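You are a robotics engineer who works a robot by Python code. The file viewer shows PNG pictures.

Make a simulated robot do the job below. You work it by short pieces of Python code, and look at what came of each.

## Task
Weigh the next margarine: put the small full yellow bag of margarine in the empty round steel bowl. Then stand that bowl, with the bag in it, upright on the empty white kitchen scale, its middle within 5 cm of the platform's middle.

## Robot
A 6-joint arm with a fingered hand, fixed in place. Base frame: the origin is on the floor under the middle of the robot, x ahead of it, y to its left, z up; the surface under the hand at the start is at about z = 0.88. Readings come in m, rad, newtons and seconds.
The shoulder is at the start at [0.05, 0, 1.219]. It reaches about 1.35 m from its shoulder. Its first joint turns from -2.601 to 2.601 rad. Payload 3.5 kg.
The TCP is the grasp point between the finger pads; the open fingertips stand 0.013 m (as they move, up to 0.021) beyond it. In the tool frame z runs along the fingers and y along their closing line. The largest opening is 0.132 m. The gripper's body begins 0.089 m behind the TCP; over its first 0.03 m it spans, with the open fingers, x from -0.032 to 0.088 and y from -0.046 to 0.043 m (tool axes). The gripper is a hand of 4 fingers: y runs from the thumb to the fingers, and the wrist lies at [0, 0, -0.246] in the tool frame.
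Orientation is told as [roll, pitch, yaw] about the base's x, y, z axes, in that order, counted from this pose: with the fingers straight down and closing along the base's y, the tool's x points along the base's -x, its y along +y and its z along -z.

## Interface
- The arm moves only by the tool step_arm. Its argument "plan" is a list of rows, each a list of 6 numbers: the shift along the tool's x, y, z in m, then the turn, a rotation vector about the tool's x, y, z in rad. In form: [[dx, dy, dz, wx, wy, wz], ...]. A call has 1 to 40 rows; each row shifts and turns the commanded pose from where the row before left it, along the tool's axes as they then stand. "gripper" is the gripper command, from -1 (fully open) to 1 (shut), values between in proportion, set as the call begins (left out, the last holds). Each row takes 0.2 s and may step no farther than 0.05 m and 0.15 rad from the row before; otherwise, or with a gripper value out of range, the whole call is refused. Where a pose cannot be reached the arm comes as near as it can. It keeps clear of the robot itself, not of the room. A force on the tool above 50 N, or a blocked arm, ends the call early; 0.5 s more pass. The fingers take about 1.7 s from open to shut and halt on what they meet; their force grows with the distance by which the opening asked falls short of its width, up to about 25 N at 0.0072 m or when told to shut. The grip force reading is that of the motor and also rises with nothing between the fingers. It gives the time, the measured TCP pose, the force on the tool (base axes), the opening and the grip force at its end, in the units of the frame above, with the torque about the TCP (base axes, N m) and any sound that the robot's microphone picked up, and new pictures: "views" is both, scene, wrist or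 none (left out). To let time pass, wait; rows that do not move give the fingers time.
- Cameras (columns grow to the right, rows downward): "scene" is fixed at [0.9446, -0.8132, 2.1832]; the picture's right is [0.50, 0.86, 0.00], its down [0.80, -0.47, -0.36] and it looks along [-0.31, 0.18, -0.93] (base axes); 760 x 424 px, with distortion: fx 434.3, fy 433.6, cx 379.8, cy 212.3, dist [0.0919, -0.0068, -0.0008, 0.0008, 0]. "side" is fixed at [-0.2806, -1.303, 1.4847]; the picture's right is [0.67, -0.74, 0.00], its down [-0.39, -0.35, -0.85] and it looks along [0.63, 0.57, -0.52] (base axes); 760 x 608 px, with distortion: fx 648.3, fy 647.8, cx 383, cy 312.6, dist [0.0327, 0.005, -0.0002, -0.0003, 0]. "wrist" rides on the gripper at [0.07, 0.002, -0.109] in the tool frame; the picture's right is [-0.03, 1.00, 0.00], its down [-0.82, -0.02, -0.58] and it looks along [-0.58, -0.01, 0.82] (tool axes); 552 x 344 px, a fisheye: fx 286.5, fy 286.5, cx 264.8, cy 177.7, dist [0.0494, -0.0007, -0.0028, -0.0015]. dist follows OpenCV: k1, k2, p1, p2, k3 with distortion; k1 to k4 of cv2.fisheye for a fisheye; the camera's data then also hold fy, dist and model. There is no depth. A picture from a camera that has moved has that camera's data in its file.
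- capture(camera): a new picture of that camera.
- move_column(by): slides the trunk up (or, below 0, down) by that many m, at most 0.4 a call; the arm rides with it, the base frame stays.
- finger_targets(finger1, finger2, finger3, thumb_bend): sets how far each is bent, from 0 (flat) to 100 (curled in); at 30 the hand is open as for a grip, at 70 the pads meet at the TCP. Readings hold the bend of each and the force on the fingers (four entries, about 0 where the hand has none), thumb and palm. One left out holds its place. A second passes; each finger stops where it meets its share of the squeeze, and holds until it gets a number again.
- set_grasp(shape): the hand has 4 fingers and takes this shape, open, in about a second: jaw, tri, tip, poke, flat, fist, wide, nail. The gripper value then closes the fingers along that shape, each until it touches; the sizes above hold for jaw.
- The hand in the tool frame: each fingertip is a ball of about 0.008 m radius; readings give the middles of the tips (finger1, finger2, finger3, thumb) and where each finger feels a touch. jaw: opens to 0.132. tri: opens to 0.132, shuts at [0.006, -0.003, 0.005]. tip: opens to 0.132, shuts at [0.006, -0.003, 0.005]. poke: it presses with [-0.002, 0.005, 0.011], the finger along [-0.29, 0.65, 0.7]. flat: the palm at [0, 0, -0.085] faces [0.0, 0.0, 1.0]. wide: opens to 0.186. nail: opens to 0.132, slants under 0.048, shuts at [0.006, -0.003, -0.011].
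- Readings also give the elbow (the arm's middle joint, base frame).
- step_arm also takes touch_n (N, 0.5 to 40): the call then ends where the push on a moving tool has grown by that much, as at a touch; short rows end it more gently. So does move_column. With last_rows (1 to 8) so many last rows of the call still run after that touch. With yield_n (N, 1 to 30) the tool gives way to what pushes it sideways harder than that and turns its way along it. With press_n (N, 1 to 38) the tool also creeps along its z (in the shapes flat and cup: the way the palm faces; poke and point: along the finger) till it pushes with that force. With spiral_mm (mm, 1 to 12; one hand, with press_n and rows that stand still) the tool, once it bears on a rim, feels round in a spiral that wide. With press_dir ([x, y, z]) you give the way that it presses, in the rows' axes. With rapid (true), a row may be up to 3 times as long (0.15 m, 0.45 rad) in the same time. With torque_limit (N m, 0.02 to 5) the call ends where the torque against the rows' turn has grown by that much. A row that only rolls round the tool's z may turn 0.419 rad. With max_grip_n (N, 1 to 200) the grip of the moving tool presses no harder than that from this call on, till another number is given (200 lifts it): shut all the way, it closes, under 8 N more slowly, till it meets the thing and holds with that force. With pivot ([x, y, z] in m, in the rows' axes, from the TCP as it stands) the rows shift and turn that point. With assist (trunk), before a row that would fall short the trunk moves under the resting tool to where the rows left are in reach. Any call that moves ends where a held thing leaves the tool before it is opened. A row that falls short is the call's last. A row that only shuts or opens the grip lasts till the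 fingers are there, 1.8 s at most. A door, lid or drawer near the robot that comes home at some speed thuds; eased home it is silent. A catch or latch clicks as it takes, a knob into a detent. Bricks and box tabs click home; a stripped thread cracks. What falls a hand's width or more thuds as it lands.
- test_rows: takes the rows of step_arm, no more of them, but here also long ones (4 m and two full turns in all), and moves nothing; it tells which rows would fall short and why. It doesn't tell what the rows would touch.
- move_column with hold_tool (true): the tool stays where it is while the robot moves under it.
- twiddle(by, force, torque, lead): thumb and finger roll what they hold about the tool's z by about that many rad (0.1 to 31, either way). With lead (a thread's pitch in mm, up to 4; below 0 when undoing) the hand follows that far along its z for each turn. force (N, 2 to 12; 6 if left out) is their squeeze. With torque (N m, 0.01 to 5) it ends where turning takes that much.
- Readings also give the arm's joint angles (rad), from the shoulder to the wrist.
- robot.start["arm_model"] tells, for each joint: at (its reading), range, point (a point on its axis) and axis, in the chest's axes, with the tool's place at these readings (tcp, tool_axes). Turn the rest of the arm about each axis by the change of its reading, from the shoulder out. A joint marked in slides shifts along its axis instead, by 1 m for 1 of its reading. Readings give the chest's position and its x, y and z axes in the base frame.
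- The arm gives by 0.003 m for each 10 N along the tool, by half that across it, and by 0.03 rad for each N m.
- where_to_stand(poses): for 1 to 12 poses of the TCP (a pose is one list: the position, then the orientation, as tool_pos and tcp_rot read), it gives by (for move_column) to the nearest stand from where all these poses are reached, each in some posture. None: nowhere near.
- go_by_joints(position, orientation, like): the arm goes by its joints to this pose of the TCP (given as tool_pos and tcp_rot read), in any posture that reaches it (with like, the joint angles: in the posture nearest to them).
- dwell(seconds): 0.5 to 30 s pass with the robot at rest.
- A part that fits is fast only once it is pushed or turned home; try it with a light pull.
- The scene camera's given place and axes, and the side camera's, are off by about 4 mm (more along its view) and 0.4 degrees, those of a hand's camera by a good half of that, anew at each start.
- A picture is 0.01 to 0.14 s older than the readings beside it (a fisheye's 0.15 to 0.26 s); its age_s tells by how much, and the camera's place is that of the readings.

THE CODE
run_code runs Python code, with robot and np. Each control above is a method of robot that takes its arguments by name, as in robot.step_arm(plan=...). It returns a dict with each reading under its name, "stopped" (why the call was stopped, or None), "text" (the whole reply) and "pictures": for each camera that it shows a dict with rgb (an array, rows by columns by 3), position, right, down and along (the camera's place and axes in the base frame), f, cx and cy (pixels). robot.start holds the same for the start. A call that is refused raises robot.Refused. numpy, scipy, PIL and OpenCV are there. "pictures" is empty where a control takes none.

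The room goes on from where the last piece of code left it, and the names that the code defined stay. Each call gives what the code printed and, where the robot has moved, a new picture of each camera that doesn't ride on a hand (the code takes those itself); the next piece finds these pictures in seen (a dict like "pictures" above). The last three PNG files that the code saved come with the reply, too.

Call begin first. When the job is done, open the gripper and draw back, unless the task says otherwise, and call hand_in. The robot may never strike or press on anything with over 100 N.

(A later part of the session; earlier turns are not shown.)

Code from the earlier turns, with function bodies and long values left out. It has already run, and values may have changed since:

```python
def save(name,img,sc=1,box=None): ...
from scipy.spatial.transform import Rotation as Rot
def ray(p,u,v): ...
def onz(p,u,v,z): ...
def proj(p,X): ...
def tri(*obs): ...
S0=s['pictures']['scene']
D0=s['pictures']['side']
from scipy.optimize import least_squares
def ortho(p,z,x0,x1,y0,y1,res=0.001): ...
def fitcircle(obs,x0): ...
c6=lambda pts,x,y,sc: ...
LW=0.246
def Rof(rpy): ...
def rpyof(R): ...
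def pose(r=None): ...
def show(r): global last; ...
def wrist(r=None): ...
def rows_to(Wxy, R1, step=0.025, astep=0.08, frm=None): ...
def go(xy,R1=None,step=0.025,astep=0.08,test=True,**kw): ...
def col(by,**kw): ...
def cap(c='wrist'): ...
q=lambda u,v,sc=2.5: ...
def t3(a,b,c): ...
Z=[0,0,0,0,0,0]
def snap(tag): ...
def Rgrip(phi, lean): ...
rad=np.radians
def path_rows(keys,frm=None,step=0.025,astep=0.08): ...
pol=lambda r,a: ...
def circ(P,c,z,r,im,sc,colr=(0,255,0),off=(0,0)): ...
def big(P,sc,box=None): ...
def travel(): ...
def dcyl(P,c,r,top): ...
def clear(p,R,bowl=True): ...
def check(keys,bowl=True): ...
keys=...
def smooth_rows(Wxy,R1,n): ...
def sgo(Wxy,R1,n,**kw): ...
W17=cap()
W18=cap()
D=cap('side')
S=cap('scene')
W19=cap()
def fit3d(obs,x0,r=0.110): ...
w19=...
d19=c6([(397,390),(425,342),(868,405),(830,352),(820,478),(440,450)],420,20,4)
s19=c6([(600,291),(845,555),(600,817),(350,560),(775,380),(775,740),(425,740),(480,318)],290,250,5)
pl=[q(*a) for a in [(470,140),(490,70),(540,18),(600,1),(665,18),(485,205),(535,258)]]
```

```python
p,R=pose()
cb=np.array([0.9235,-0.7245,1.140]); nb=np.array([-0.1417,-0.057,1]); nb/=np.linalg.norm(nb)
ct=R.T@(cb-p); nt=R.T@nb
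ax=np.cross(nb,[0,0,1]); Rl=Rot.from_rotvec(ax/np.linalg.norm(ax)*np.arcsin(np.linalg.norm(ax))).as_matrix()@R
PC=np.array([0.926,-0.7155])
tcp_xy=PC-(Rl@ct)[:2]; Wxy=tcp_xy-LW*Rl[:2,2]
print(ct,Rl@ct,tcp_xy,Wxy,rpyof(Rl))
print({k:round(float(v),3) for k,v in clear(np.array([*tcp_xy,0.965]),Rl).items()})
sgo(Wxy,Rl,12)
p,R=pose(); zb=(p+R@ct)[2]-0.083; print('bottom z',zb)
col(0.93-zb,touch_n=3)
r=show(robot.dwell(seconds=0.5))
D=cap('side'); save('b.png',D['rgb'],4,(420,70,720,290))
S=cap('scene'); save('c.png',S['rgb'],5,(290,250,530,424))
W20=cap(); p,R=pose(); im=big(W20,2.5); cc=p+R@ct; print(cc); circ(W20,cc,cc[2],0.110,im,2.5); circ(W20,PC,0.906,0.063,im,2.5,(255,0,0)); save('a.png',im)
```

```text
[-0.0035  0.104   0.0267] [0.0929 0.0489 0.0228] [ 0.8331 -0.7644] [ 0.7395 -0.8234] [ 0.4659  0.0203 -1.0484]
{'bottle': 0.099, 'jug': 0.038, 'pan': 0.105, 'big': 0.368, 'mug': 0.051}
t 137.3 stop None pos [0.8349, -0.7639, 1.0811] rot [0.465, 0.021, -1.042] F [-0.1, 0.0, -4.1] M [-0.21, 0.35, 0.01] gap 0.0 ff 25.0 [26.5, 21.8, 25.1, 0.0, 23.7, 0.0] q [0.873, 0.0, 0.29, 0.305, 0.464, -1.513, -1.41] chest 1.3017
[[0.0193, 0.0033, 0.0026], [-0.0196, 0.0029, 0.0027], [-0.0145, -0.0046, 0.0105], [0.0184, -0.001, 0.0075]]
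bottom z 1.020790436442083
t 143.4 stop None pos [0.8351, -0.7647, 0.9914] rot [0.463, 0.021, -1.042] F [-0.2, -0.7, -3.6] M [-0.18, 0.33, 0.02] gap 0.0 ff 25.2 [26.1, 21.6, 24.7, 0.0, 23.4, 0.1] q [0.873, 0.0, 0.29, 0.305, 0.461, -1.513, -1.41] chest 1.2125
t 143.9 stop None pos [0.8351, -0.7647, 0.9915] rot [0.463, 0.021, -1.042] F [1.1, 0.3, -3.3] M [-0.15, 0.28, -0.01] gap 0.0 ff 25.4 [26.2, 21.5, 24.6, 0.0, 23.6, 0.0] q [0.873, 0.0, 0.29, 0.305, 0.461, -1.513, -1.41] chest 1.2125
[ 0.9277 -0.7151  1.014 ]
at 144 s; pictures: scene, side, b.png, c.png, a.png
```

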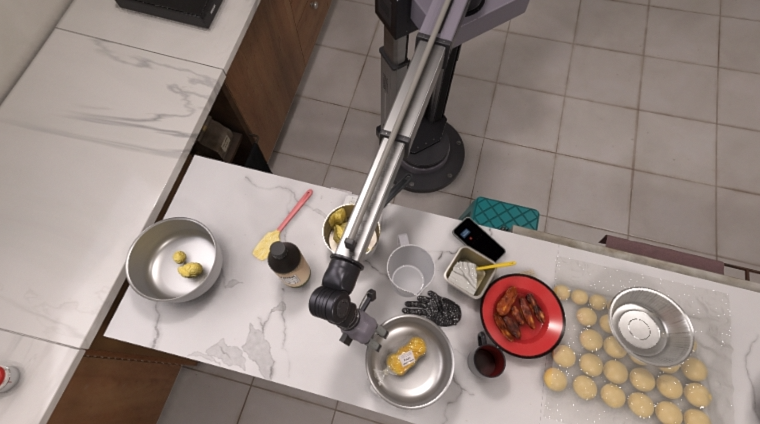

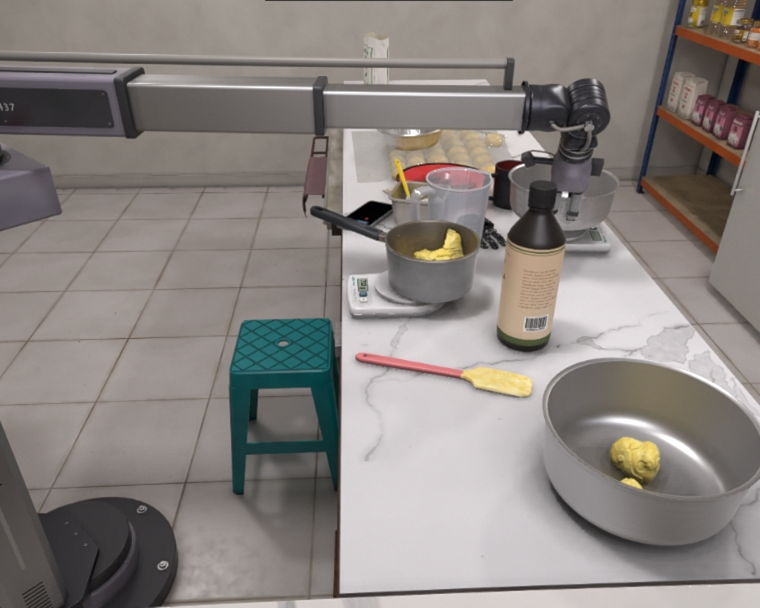

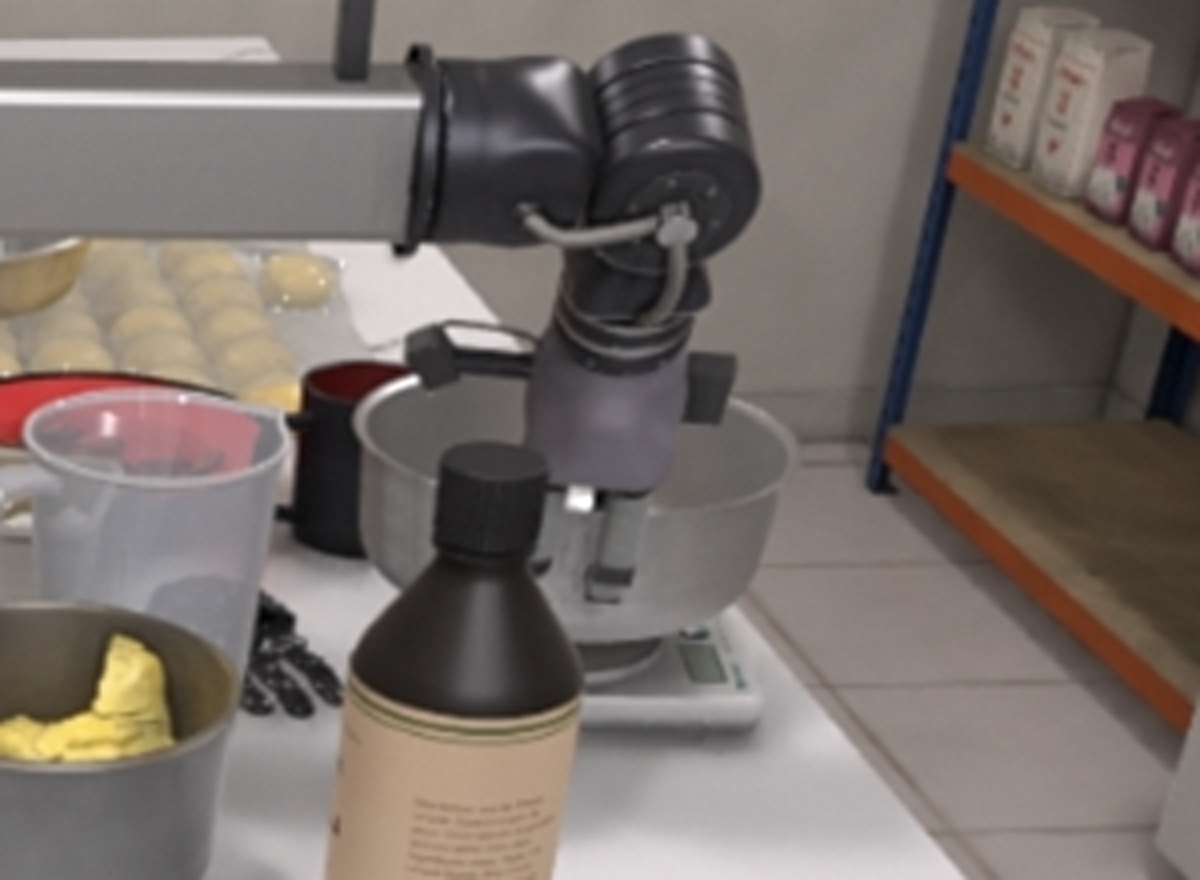

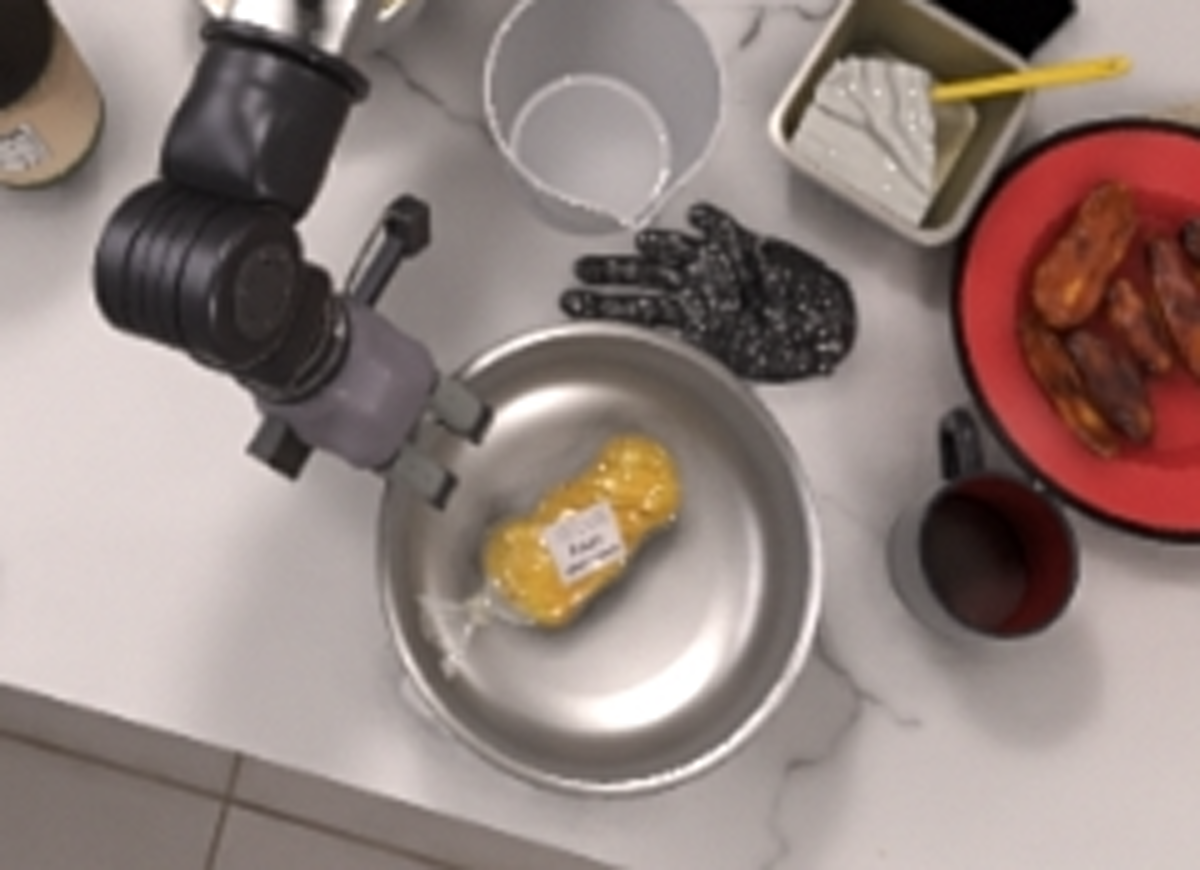

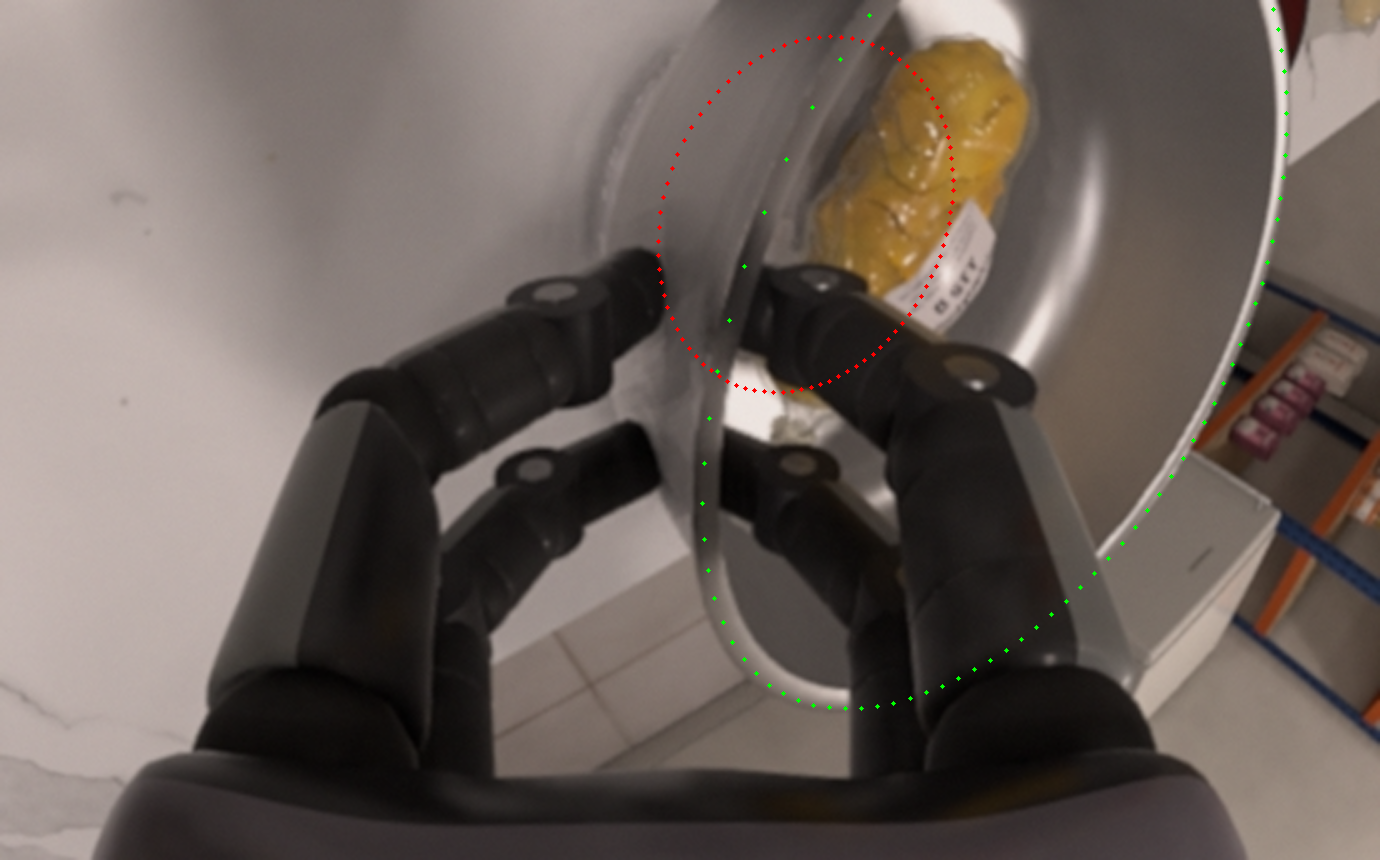

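```python
print(onz(S,*c6([(601,557)],290,250,5)[0],1.014), onz(S0,*c6([(812.5,721)],0,0,2)[0],0.906))
col(-0.017,touch_n=2.5)
for i in range(8):
    r=robot.dwell(seconds=0.5); last=r
    if r['wrist_force'][2]>-1.5: break
    r=col(-0.003,touch_n=2.5)
r=show(robot.dwell(seconds=1.0))
D=cap('side'); save('b.png',D['rgb'],5,(470,130,680,290))
W21=cap(); save('a.png',W21['rgb'],2)
```

```text
[ 0.9365 -0.7208  1.014 ] [ 0.9289 -0.7203  0.906 ]
t 145.7 stop None pos [0.8349, -0.7642, 0.9731] rot [0.463, 0.021, -1.042] F [0.7, -0.1, -4.2] M [-0.21, 0.33, 0.02] gap 0.0 ff 25.2 [26.3, 21.5, 24.7, 0.1, 23.5, 0.0] q [0.873, 0.0, 0.29, 0.305, 0.461, -1.513, -1.41] chest 1.1947
t 147.3 stop the force on the tool changed by as much as was asked; the commanded pose is now the measured one pos [0.8341, -0.7642, 0.9717] rot [0.465, 0.02, -1.042] F [-1.0, 0.3, -1.0] M [-0.18, 0.23, 0.03] gap 0.0 ff 25.2 [26.0, 21.4, 24.4, 0.0, 24.0, 0.0] q [0.873, 0.0, 0.29, 0.305, 0.463, -1.513, -1.41] chest 1.1919
t 148.8 stop the force on the tool changed by as much as was asked; the commanded pose is now the measured one pos [0.8332, -0.7646, 0.9708] rot [0.465, 0.021, -1.042] F [-0.8, -0.3, -2.5] M [-0.22, 0.29, 0.02] gap 0.0 ff 25.2 [26.0, 21.5, 24.3, 0.0, 23.8, 0.0] q [0.873, 0.0, 0.29, 0.305, 0.463, -1.513, -1.41] chest 1.1916
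t 150.2 stop the force on the tool changed by as much as was asked; the commanded pose is now the measured one pos [0.834, -0.7648, 0.9696] rot [0.465, 0.021, -1.042] F [-0.7, -0.4, -1.5] M [-0.15, 0.22, -0.02] gap 0.0 ff 25.8 [25.9, 21.1, 24.1, 0.0, 24.1, 0.1] q [0.873, 0.0, 0.291, 0.305, 0.463, -1.513, -1.41] chest 1.1916
t 151.7 stop None pos [0.834, -0.7649, 0.9696] rot [0.465, 0.021, -1.042] F [-0.3, -0.5, -0.8] M [-0.13, 0.25, 0.0] gap 0.0 ff 24.8 [26.0, 21.1, 24.0, 0.1, 24.2, 0.0] q [0.873, 0.0, 0.291, 0.305, 0.463, -1.513, -1.41] chest 1.1916
at 152 s; pictures: scene, side, b.png, a.png
```

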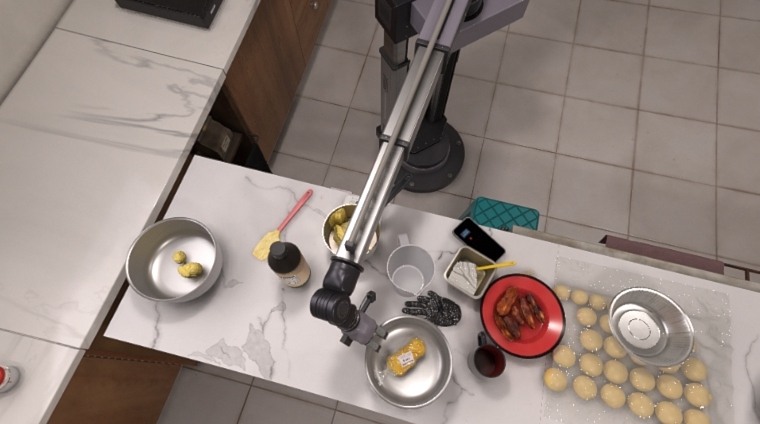

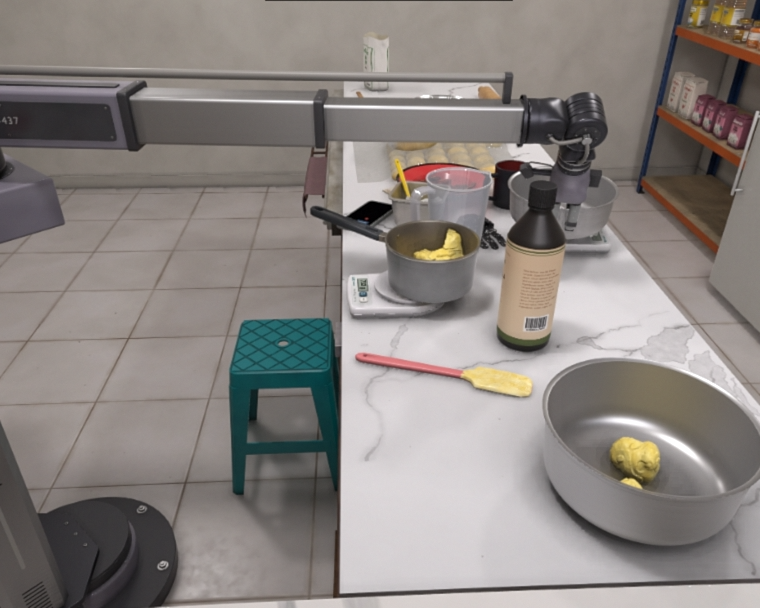

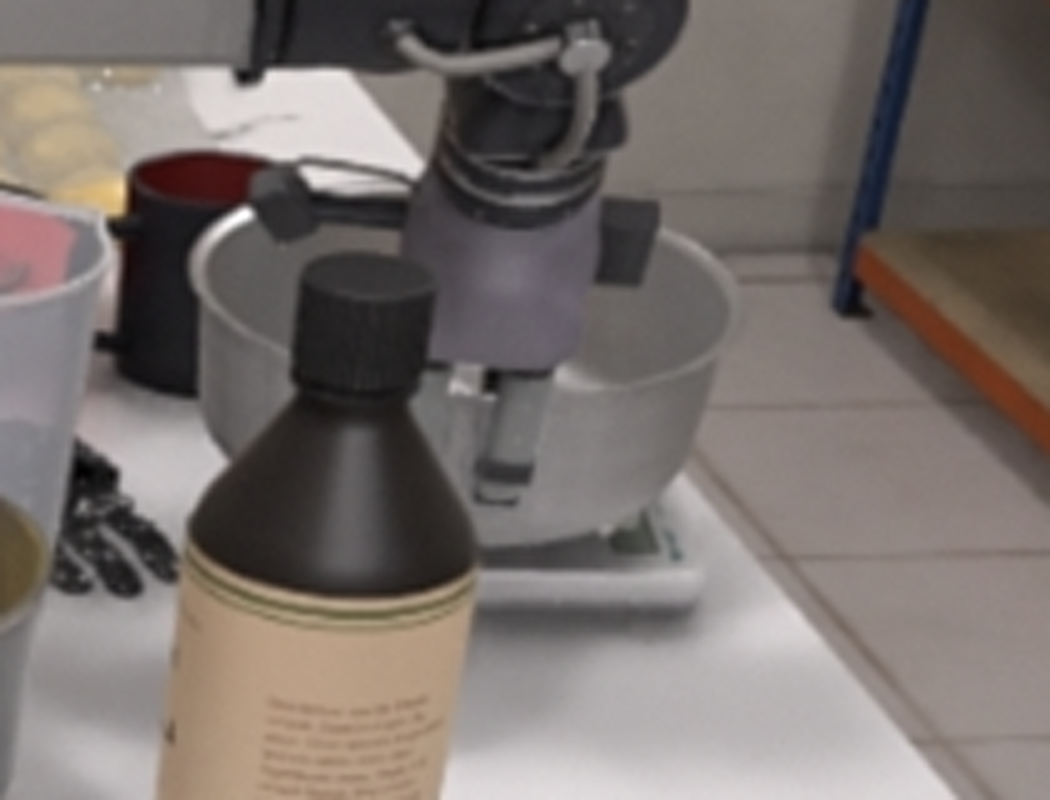

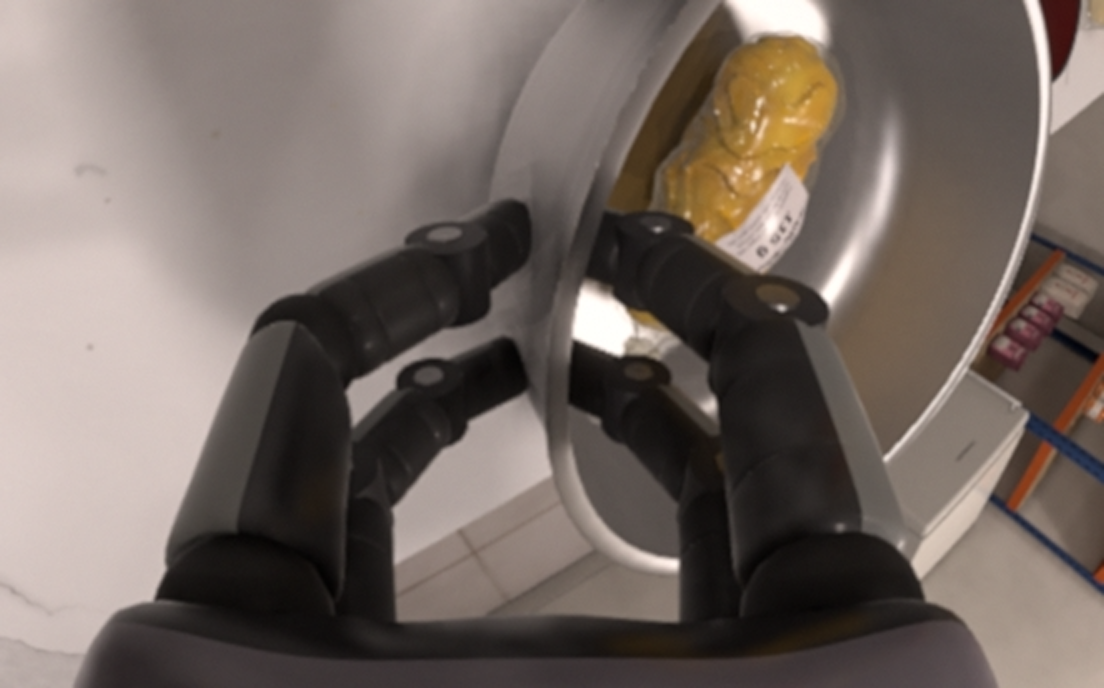

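```python
show(robot.step_arm(plan=[Z]*4,gripper=1,max_grip_n=14,views='none'))
show(robot.step_arm(plan=[Z]*4,gripper=1,max_grip_n=8,views='none'))
show(robot.step_arm(plan=[Z]*6,gripper=0.3,views='none'))
show(robot.dwell(seconds=1.0))
W22=cap(); save('a.png',W22['rgb'],2)
S=cap('scene'); save('c.png',S['rgb'],5,(290,250,530,424))
```

```text
t 153.0 stop None pos [0.8342, -0.7647, 0.97] rot [0.468, 0.02, -1.042] F [1.3, -0.3, -0.1] M [-0.18, 0.16, -0.04] gap 0.0 ff 14.0 [17.9, 13.6, 15.7, 0.0, 16.3, 0.0] q [0.874, 0.0, 0.29, 0.305, 0.466, -1.511, -1.412] chest 1.1916
t 154.3 stop None pos [0.8338, -0.764, 0.9706] rot [0.471, 0.021, -1.042] F [1.2, 1.1, 1.4] M [-0.09, 0.1, -0.01] gap 0.0 ff 8.4 [10.5, 8.0, 8.6, 0.0, 8.6, 0.0] q [0.874, 0.0, 0.29, 0.305, 0.468, -1.513, -1.412] chest 1.1916
t 157.6 stop None pos [0.8338, -0.764, 0.9701] rot [0.469, 0.021, -1.045] F [-0.2, -0.4, -0.8] M [0.01, 0.01, 0.0] gap 0.0455 ff 0.2 [0.0, 0.0, 0.1, 0.0, 0.1, 0.1] q [0.874, 0.0, 0.29, 0.305, 0.464, -1.513, -1.41] chest 1.1916
t 158.6 stop None pos [0.8338, -0.764, 0.9701] rot [0.469, 0.021, -1.045] F [-0.2, -0.5, -0.1] M [-0.01, 0.0, -0.02] gap 0.0455 ff 0.1 [0.0, 0.0, 0.1, 0.0, 0.1, 0.1] q [0.874, 0.0, 0.29, 0.305, 0.464, -1.513, -1.41] chest 1.1916
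at 159 s; pictures: scene, side, a.png, c.png
```

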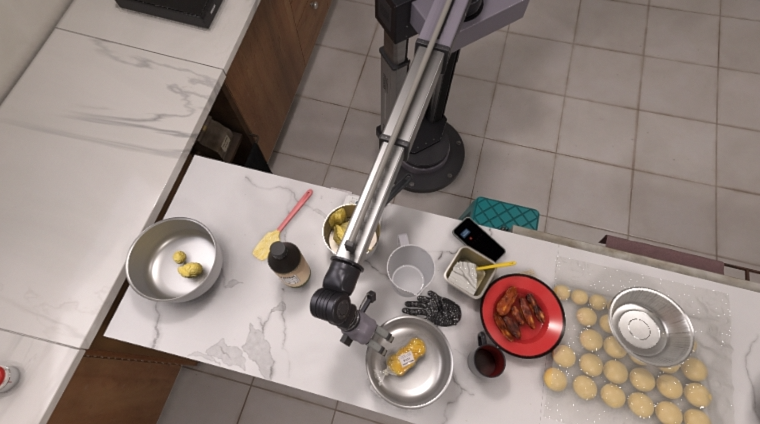

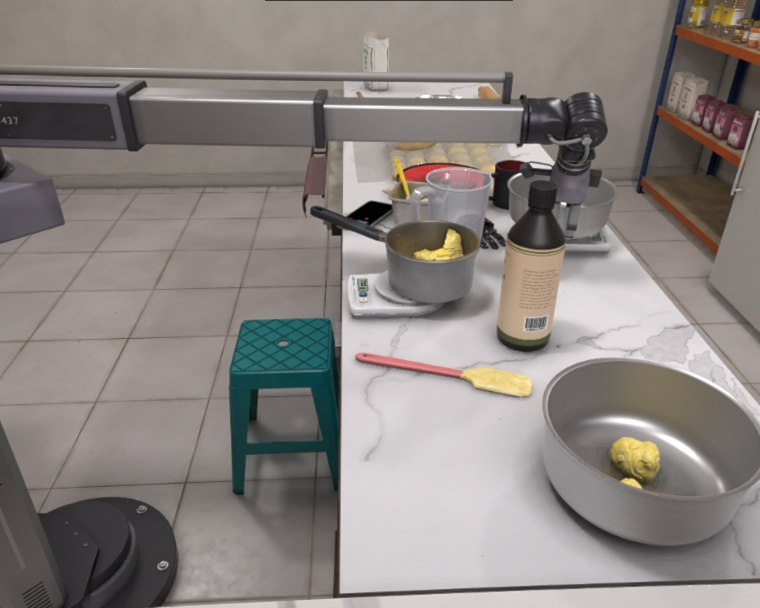

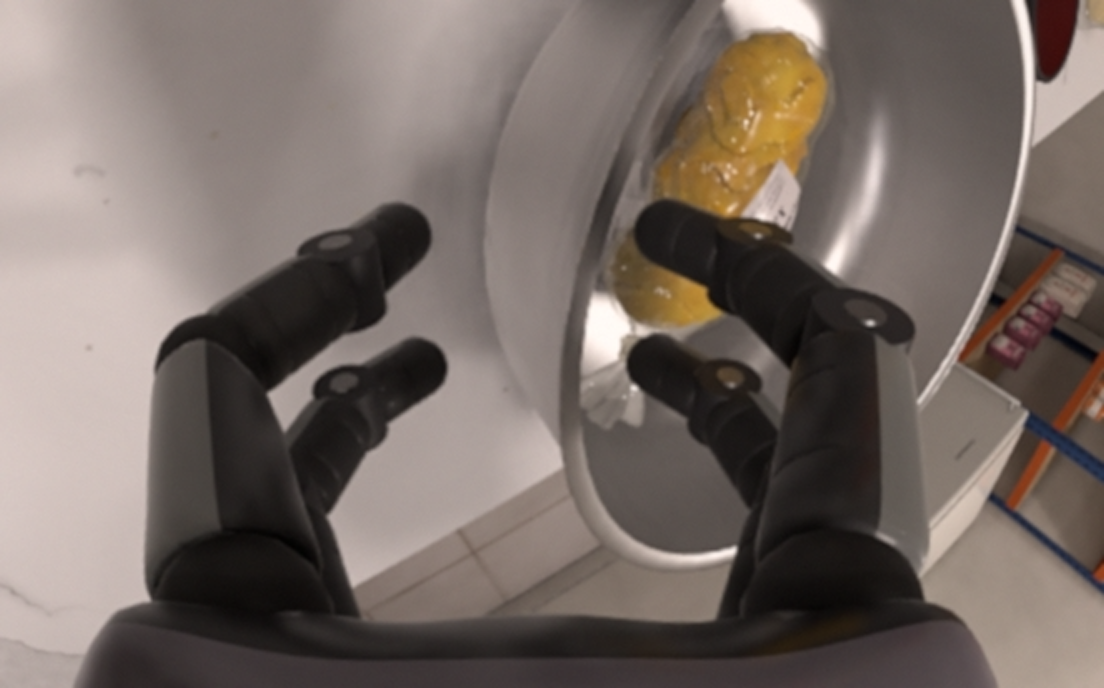

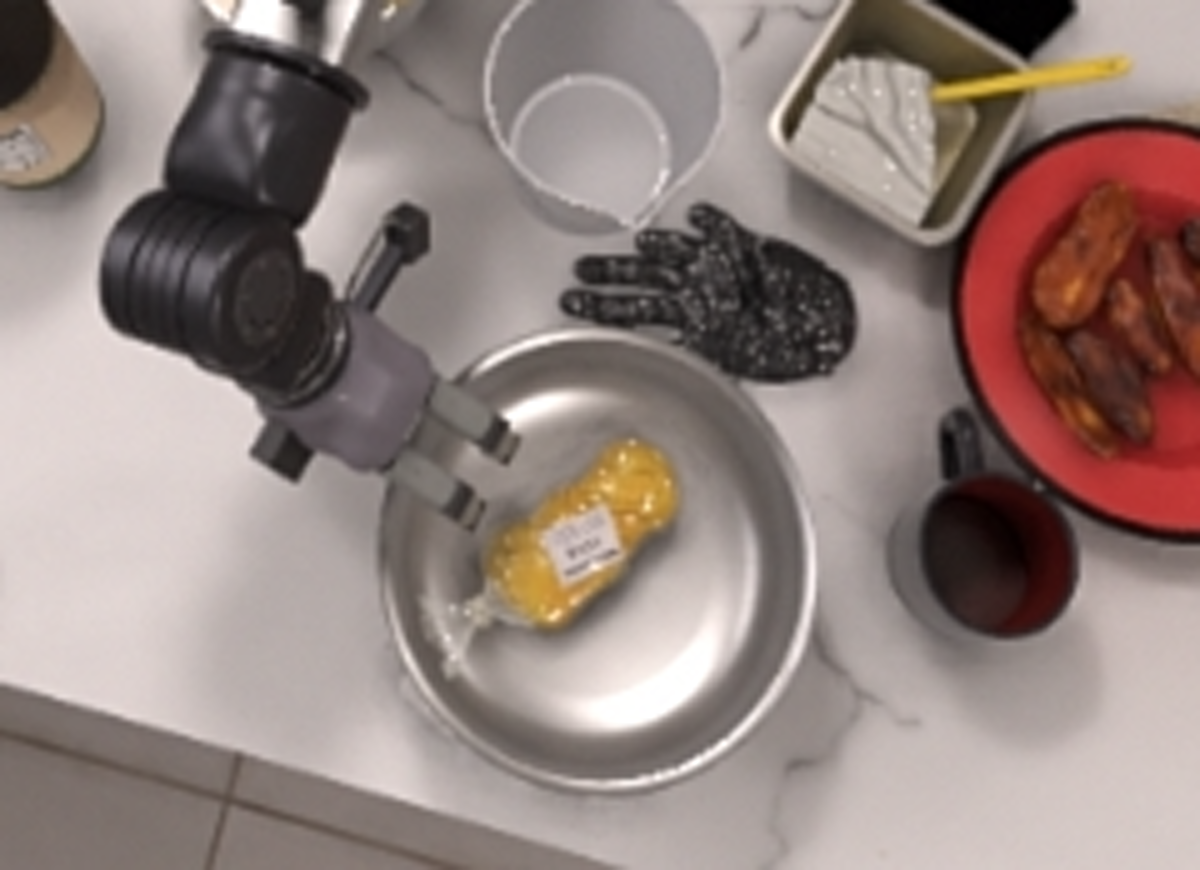

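```python
col(0.05,touch_n=2.5)
col(travel()[1]-0.002)
W23=cap(); save('a.png',W23['rgb'],2)
Rh=Rgrip(rad(190),rad(55))
k2=[((0.70,-0.78),Rh),((0.52,-0.42),Rgrip(rad(160),rad(55)))]
print(check(k2,bowl=False))
print(robot.test_rows(plan=path_rows(k2,step=0.05,astep=0.15))['text'])
```

```text
t 162.2 stop None pos [0.834, -0.7656, 1.0197] rot [0.469, 0.021, -1.045] F [0.1, 0.8, 0.1] M [-0.03, 0.06, 0.0] gap 0.0455 ff 0.0 [0.0, 0.0, 0.0, 0.1, 0.0, 0.0] q [0.874, 0.0, 0.291, 0.305, 0.464, -1.513, -1.41] chest 1.2393
t 163.5 stop None pos [0.8341, -0.7662, 1.0832] rot [0.465, 0.022, -1.043] F [0.5, 0.3, 0.0] M [0.02, 0.01, 0.0] gap 0.0455 ff 0.1 [0.1, 0.0, 0.0, 0.1, 0.0, 0.0] q [0.874, 0.0, 0.291, 0.305, 0.464, -1.513, -1.41] chest 1.3026
{'bottle': 0.157, 'jug': 0.093, 'pan': 0.157, 'big': 0.432, 'mug': 0.234}
every row is in reach
fingertips at the last pose, as now bent (base frame): [[0.737, -0.479, 1.182], [0.724, -0.512, 1.183], [0.69, -0.5, 1.132], [0.704, -0.466, 1.132]]
at 164 s; pictures: scene, side, a.png
```

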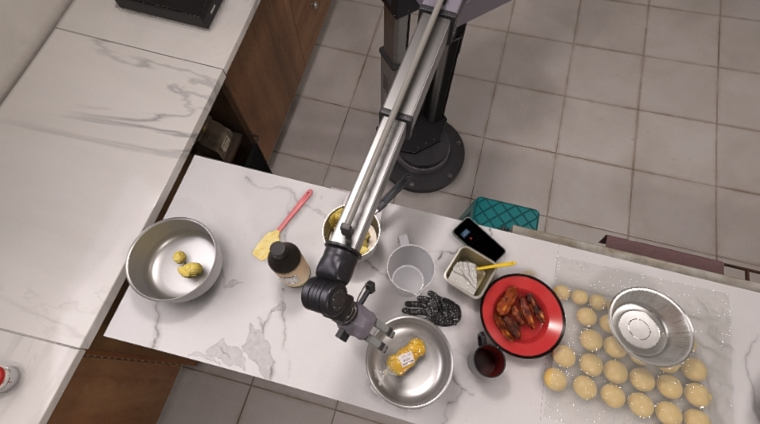

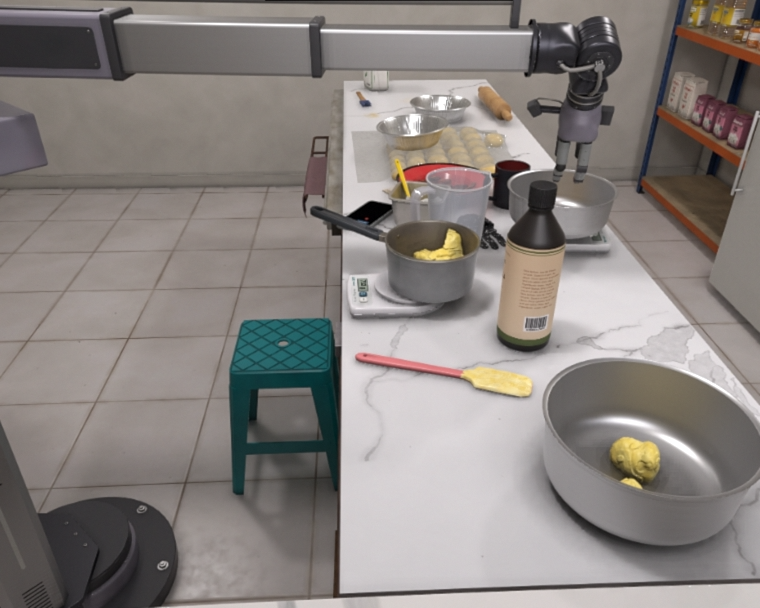

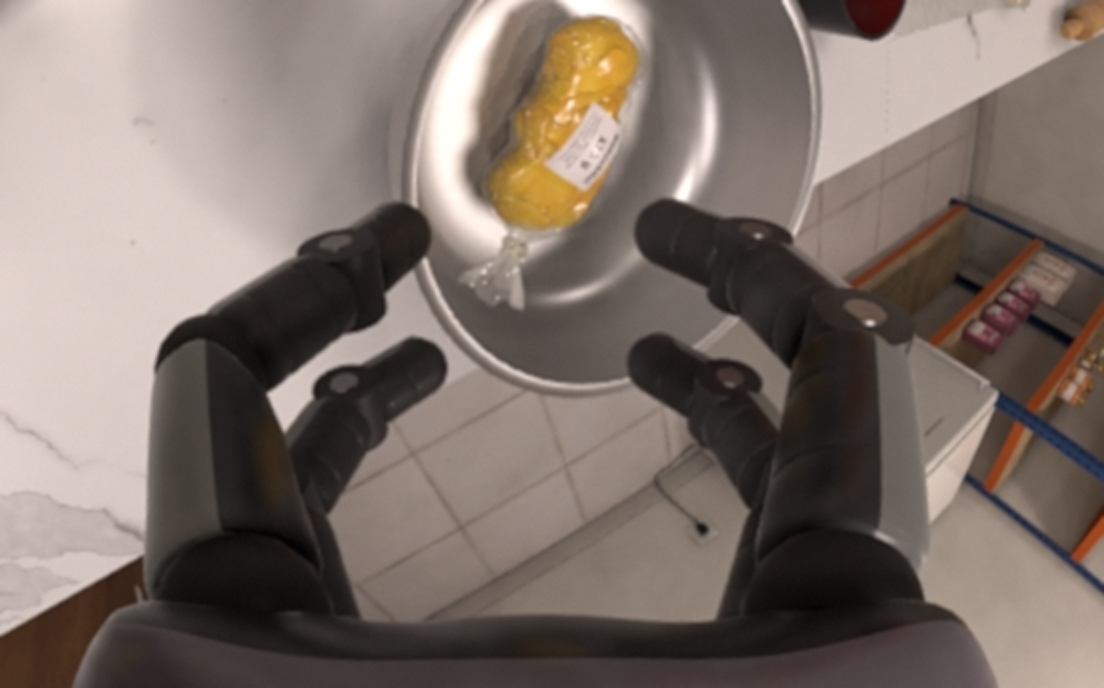

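```python
sgo(*k2[0],12)
sgo(*k2[1],18)
sgo((0.66,-0.10),Rgrip(rad(180),rad(35)),18)
show(robot.step_arm(plan=[Z]*6,gripper=-1,max_grip_n=200,views='none'))
show(robot.dwell(seconds=3))
S=cap('scene'); D=cap('side')
w23=[q(*a,sc=2) for a in [(402,160),(420,75),(462,3),(795,2),(820,90),(812,180),(430,305),(490,365),(575,395),(720,335)]]
print(fit3d([(W23,w23,1)],[0.92,-0.72,0.99,0,0]))
im=big(S,5,(290,250,530,424)); circ(S,onz(S0,406,360.3,0.906),0.906,0.063,im,5,(255,0,0),off=(290,250)); save('a.png',im)
save('b.png',D['rgb'],5,(470,130,680,290))
df=lambda a,b:np.clip(np.abs(a.astype(int)-b.astype(int))*3,0,255).astype(np.uint8)
save('c.png',np.vstack([df(S['rgb'],S0['rgb']),df(D['rgb'],D0['rgb'])]),1.3)
print('rim middle (scene)',onz(S,*c6([(598,560)],290,250,5)[0],0.992),'platform (scene)',onz(S0,406,360.3,0.908))
```

```text
t 166.4 stop None pos [0.8991, -0.7429, 1.1616] rot [0.96, 0.001, -1.398] F [-0.1, -0.1, 0.2] M [0.04, -0.01, 0.0] gap 0.0454 ff 0.0 [0.1, 0.1, 0.0, 0.0, 0.0, 0.0] q [0.874, 0.0, 0.26, 0.274, 0.89, -1.15, -1.25] chest 1.3026
None
t 170.6 stop None pos [0.7069, -0.4908, 1.1616] rot [0.961, -0.002, -1.916] F [-0.1, -0.1, -0.3] M [0.0, -0.02, -0.01] gap 0.0454 ff 0.0 [0.0, 0.0, 0.0, 0.1, 0.0, 0.0] q [0.733, 0.0, 0.068, 0.082, 0.494, -0.709, -0.618] chest 1.3026
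None
t 174.8 stop None pos [0.8023, -0.0988, 1.1006] rot [0.608, -0.001, -1.571] F [-0.7, 0.4, 0.2] M [0.01, 0.0, 0.02] gap 0.0454 ff 0.1 [0.0, 0.0, 0.0, 0.0, 0.0, 0.1] q [0.161, 0.0, 0.065, 0.075, 0.11, -0.972, -0.195] chest 1.3026
None
t 177.6 stop None pos [0.8023, -0.0988, 1.1006] rot [0.608, -0.001, -1.571] F [0.1, -0.4, 0.0] M [-0.03, 0.0, 0.04] gap 0.1314 ff 0.0 [0.1, 0.0, 0.0, 0.1, 0.1, 0.0] q [0.161, 0.0, 0.065, 0.075, 0.11, -0.972, -0.195] chest 1.3026
t 180.6 stop None pos [0.8023, -0.0988, 1.1006] rot [0.608, -0.001, -1.571] F [0.6, 1.6, -0.3] M [0.03, 0.03, -0.02] gap 0.1314 ff 0.0 [0.0, 0.0, 0.0, 0.1, 0.0, 0.1] q [0.161, 0.0, 0.065, 0.075, 0.11, -0.972, -0.195] chest 1.3026
(array([ 0.9262, -0.7133,  0.9937, -0.0083, -0.0005]), np.float64(0.0011898451659303338))
rim middle (scene) [ 0.9368 -0.7211  0.992 ] platform (scene) [ 0.929  -0.7205  0.908 ]
at 181 s; pictures: scene, side, a.png, b.png, c.png
```

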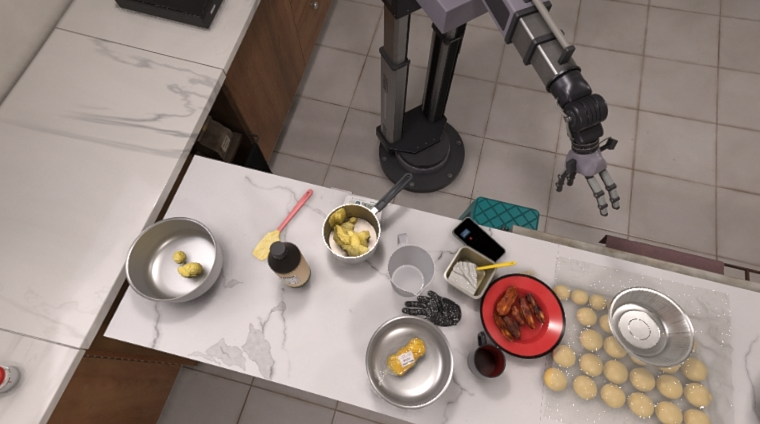

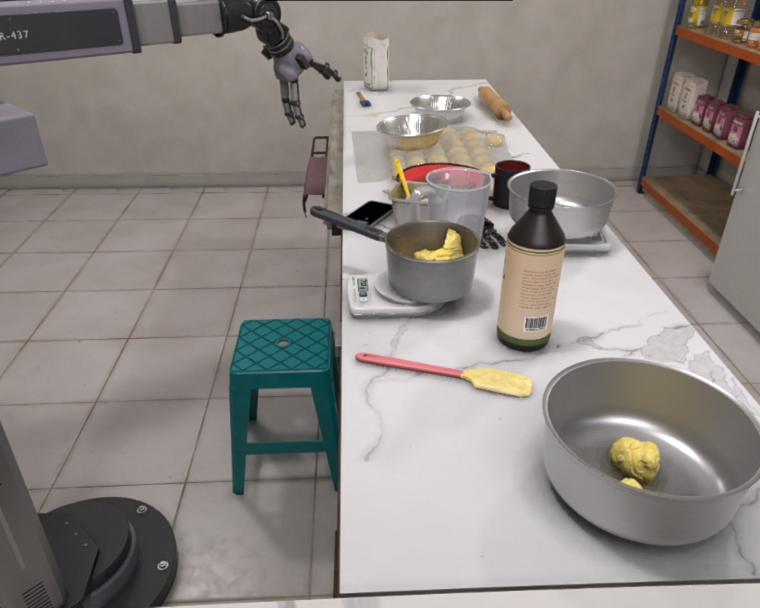

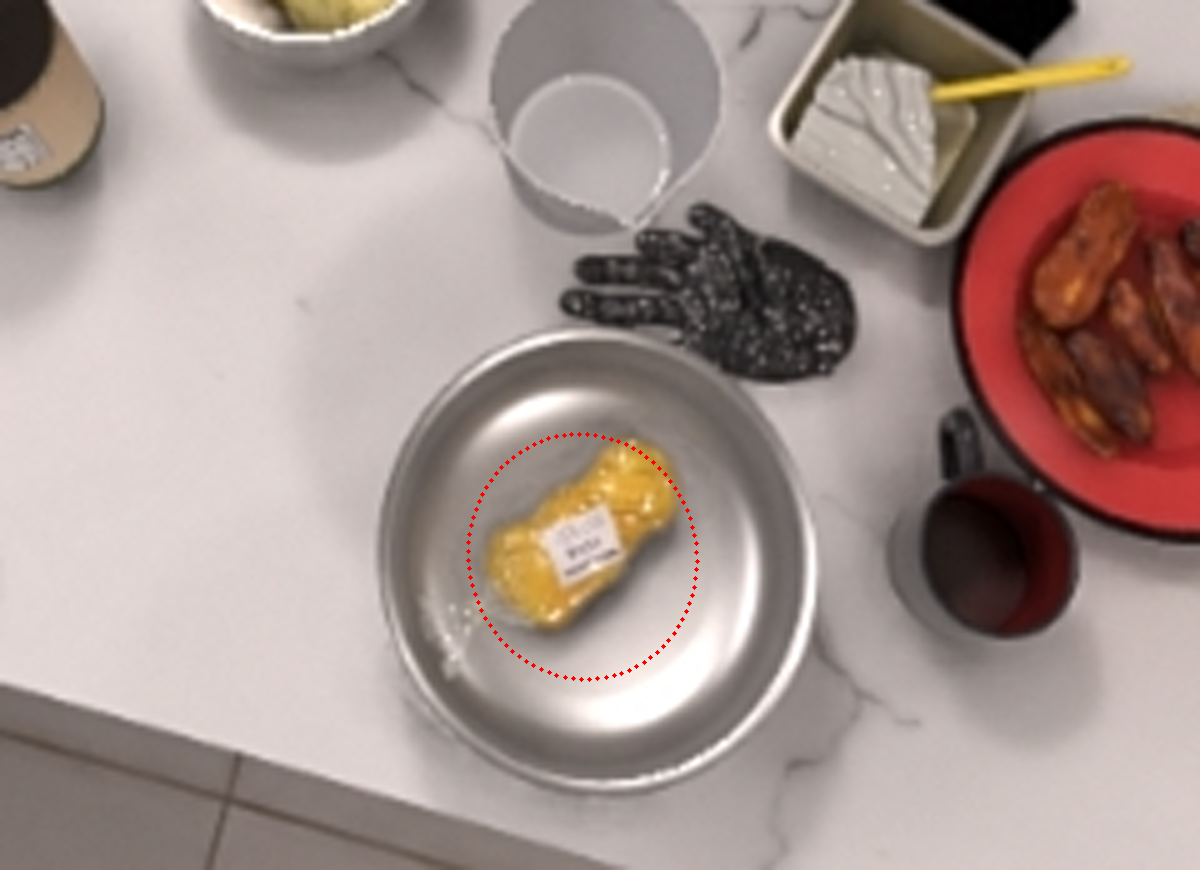

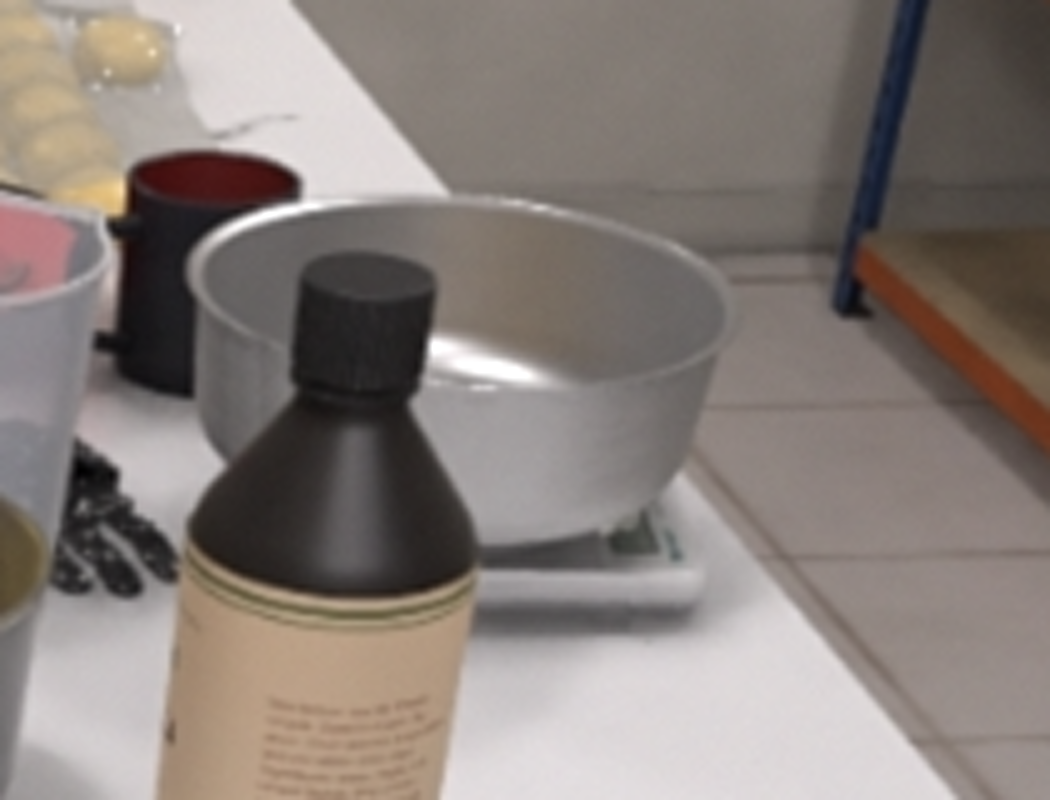

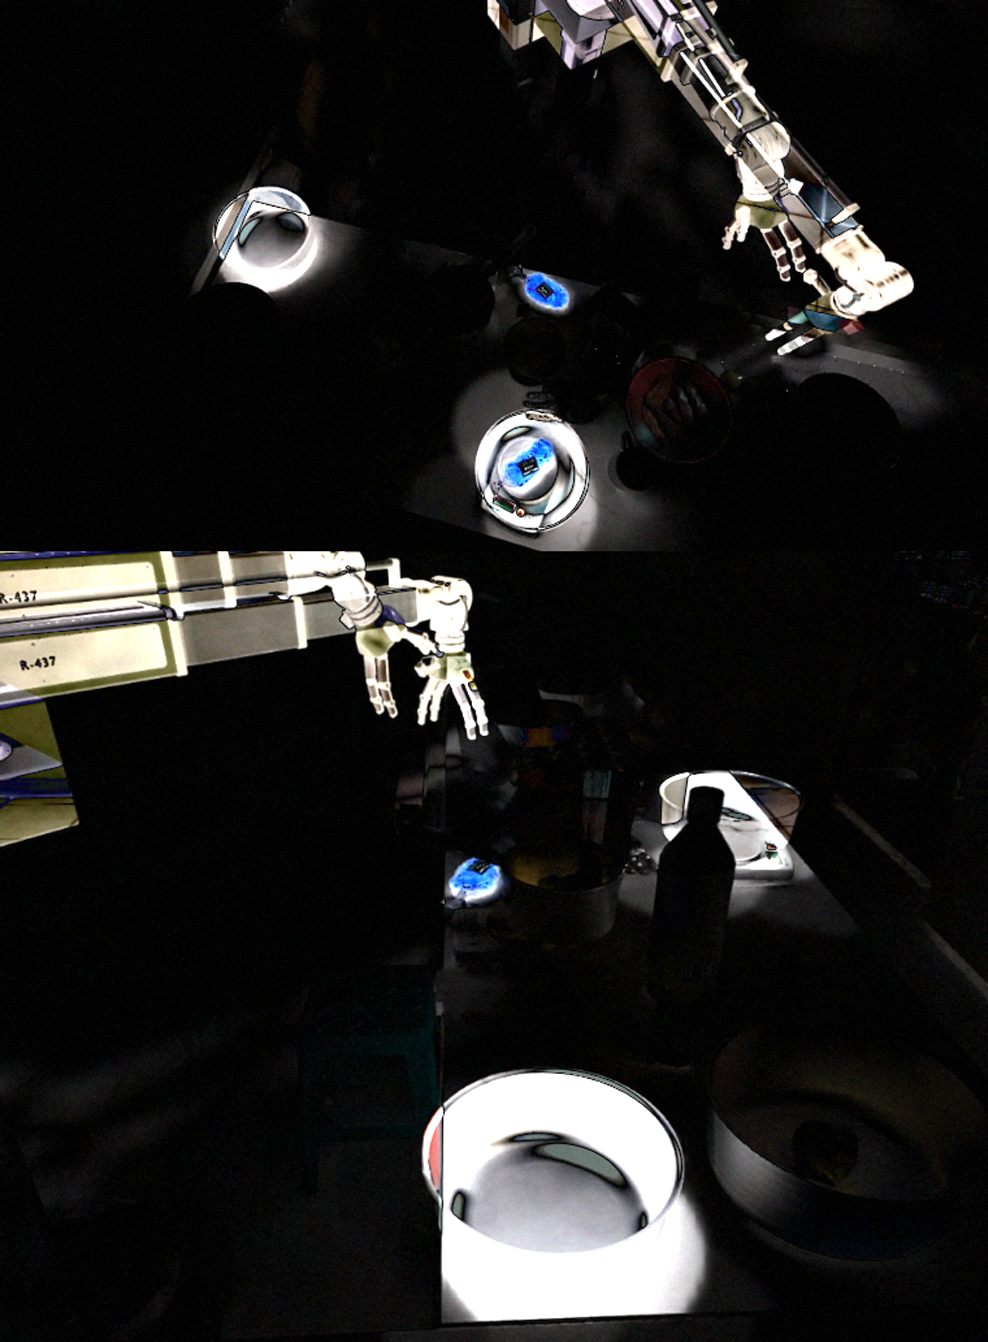

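Request:
hand_in()

```text
Handed in.
```

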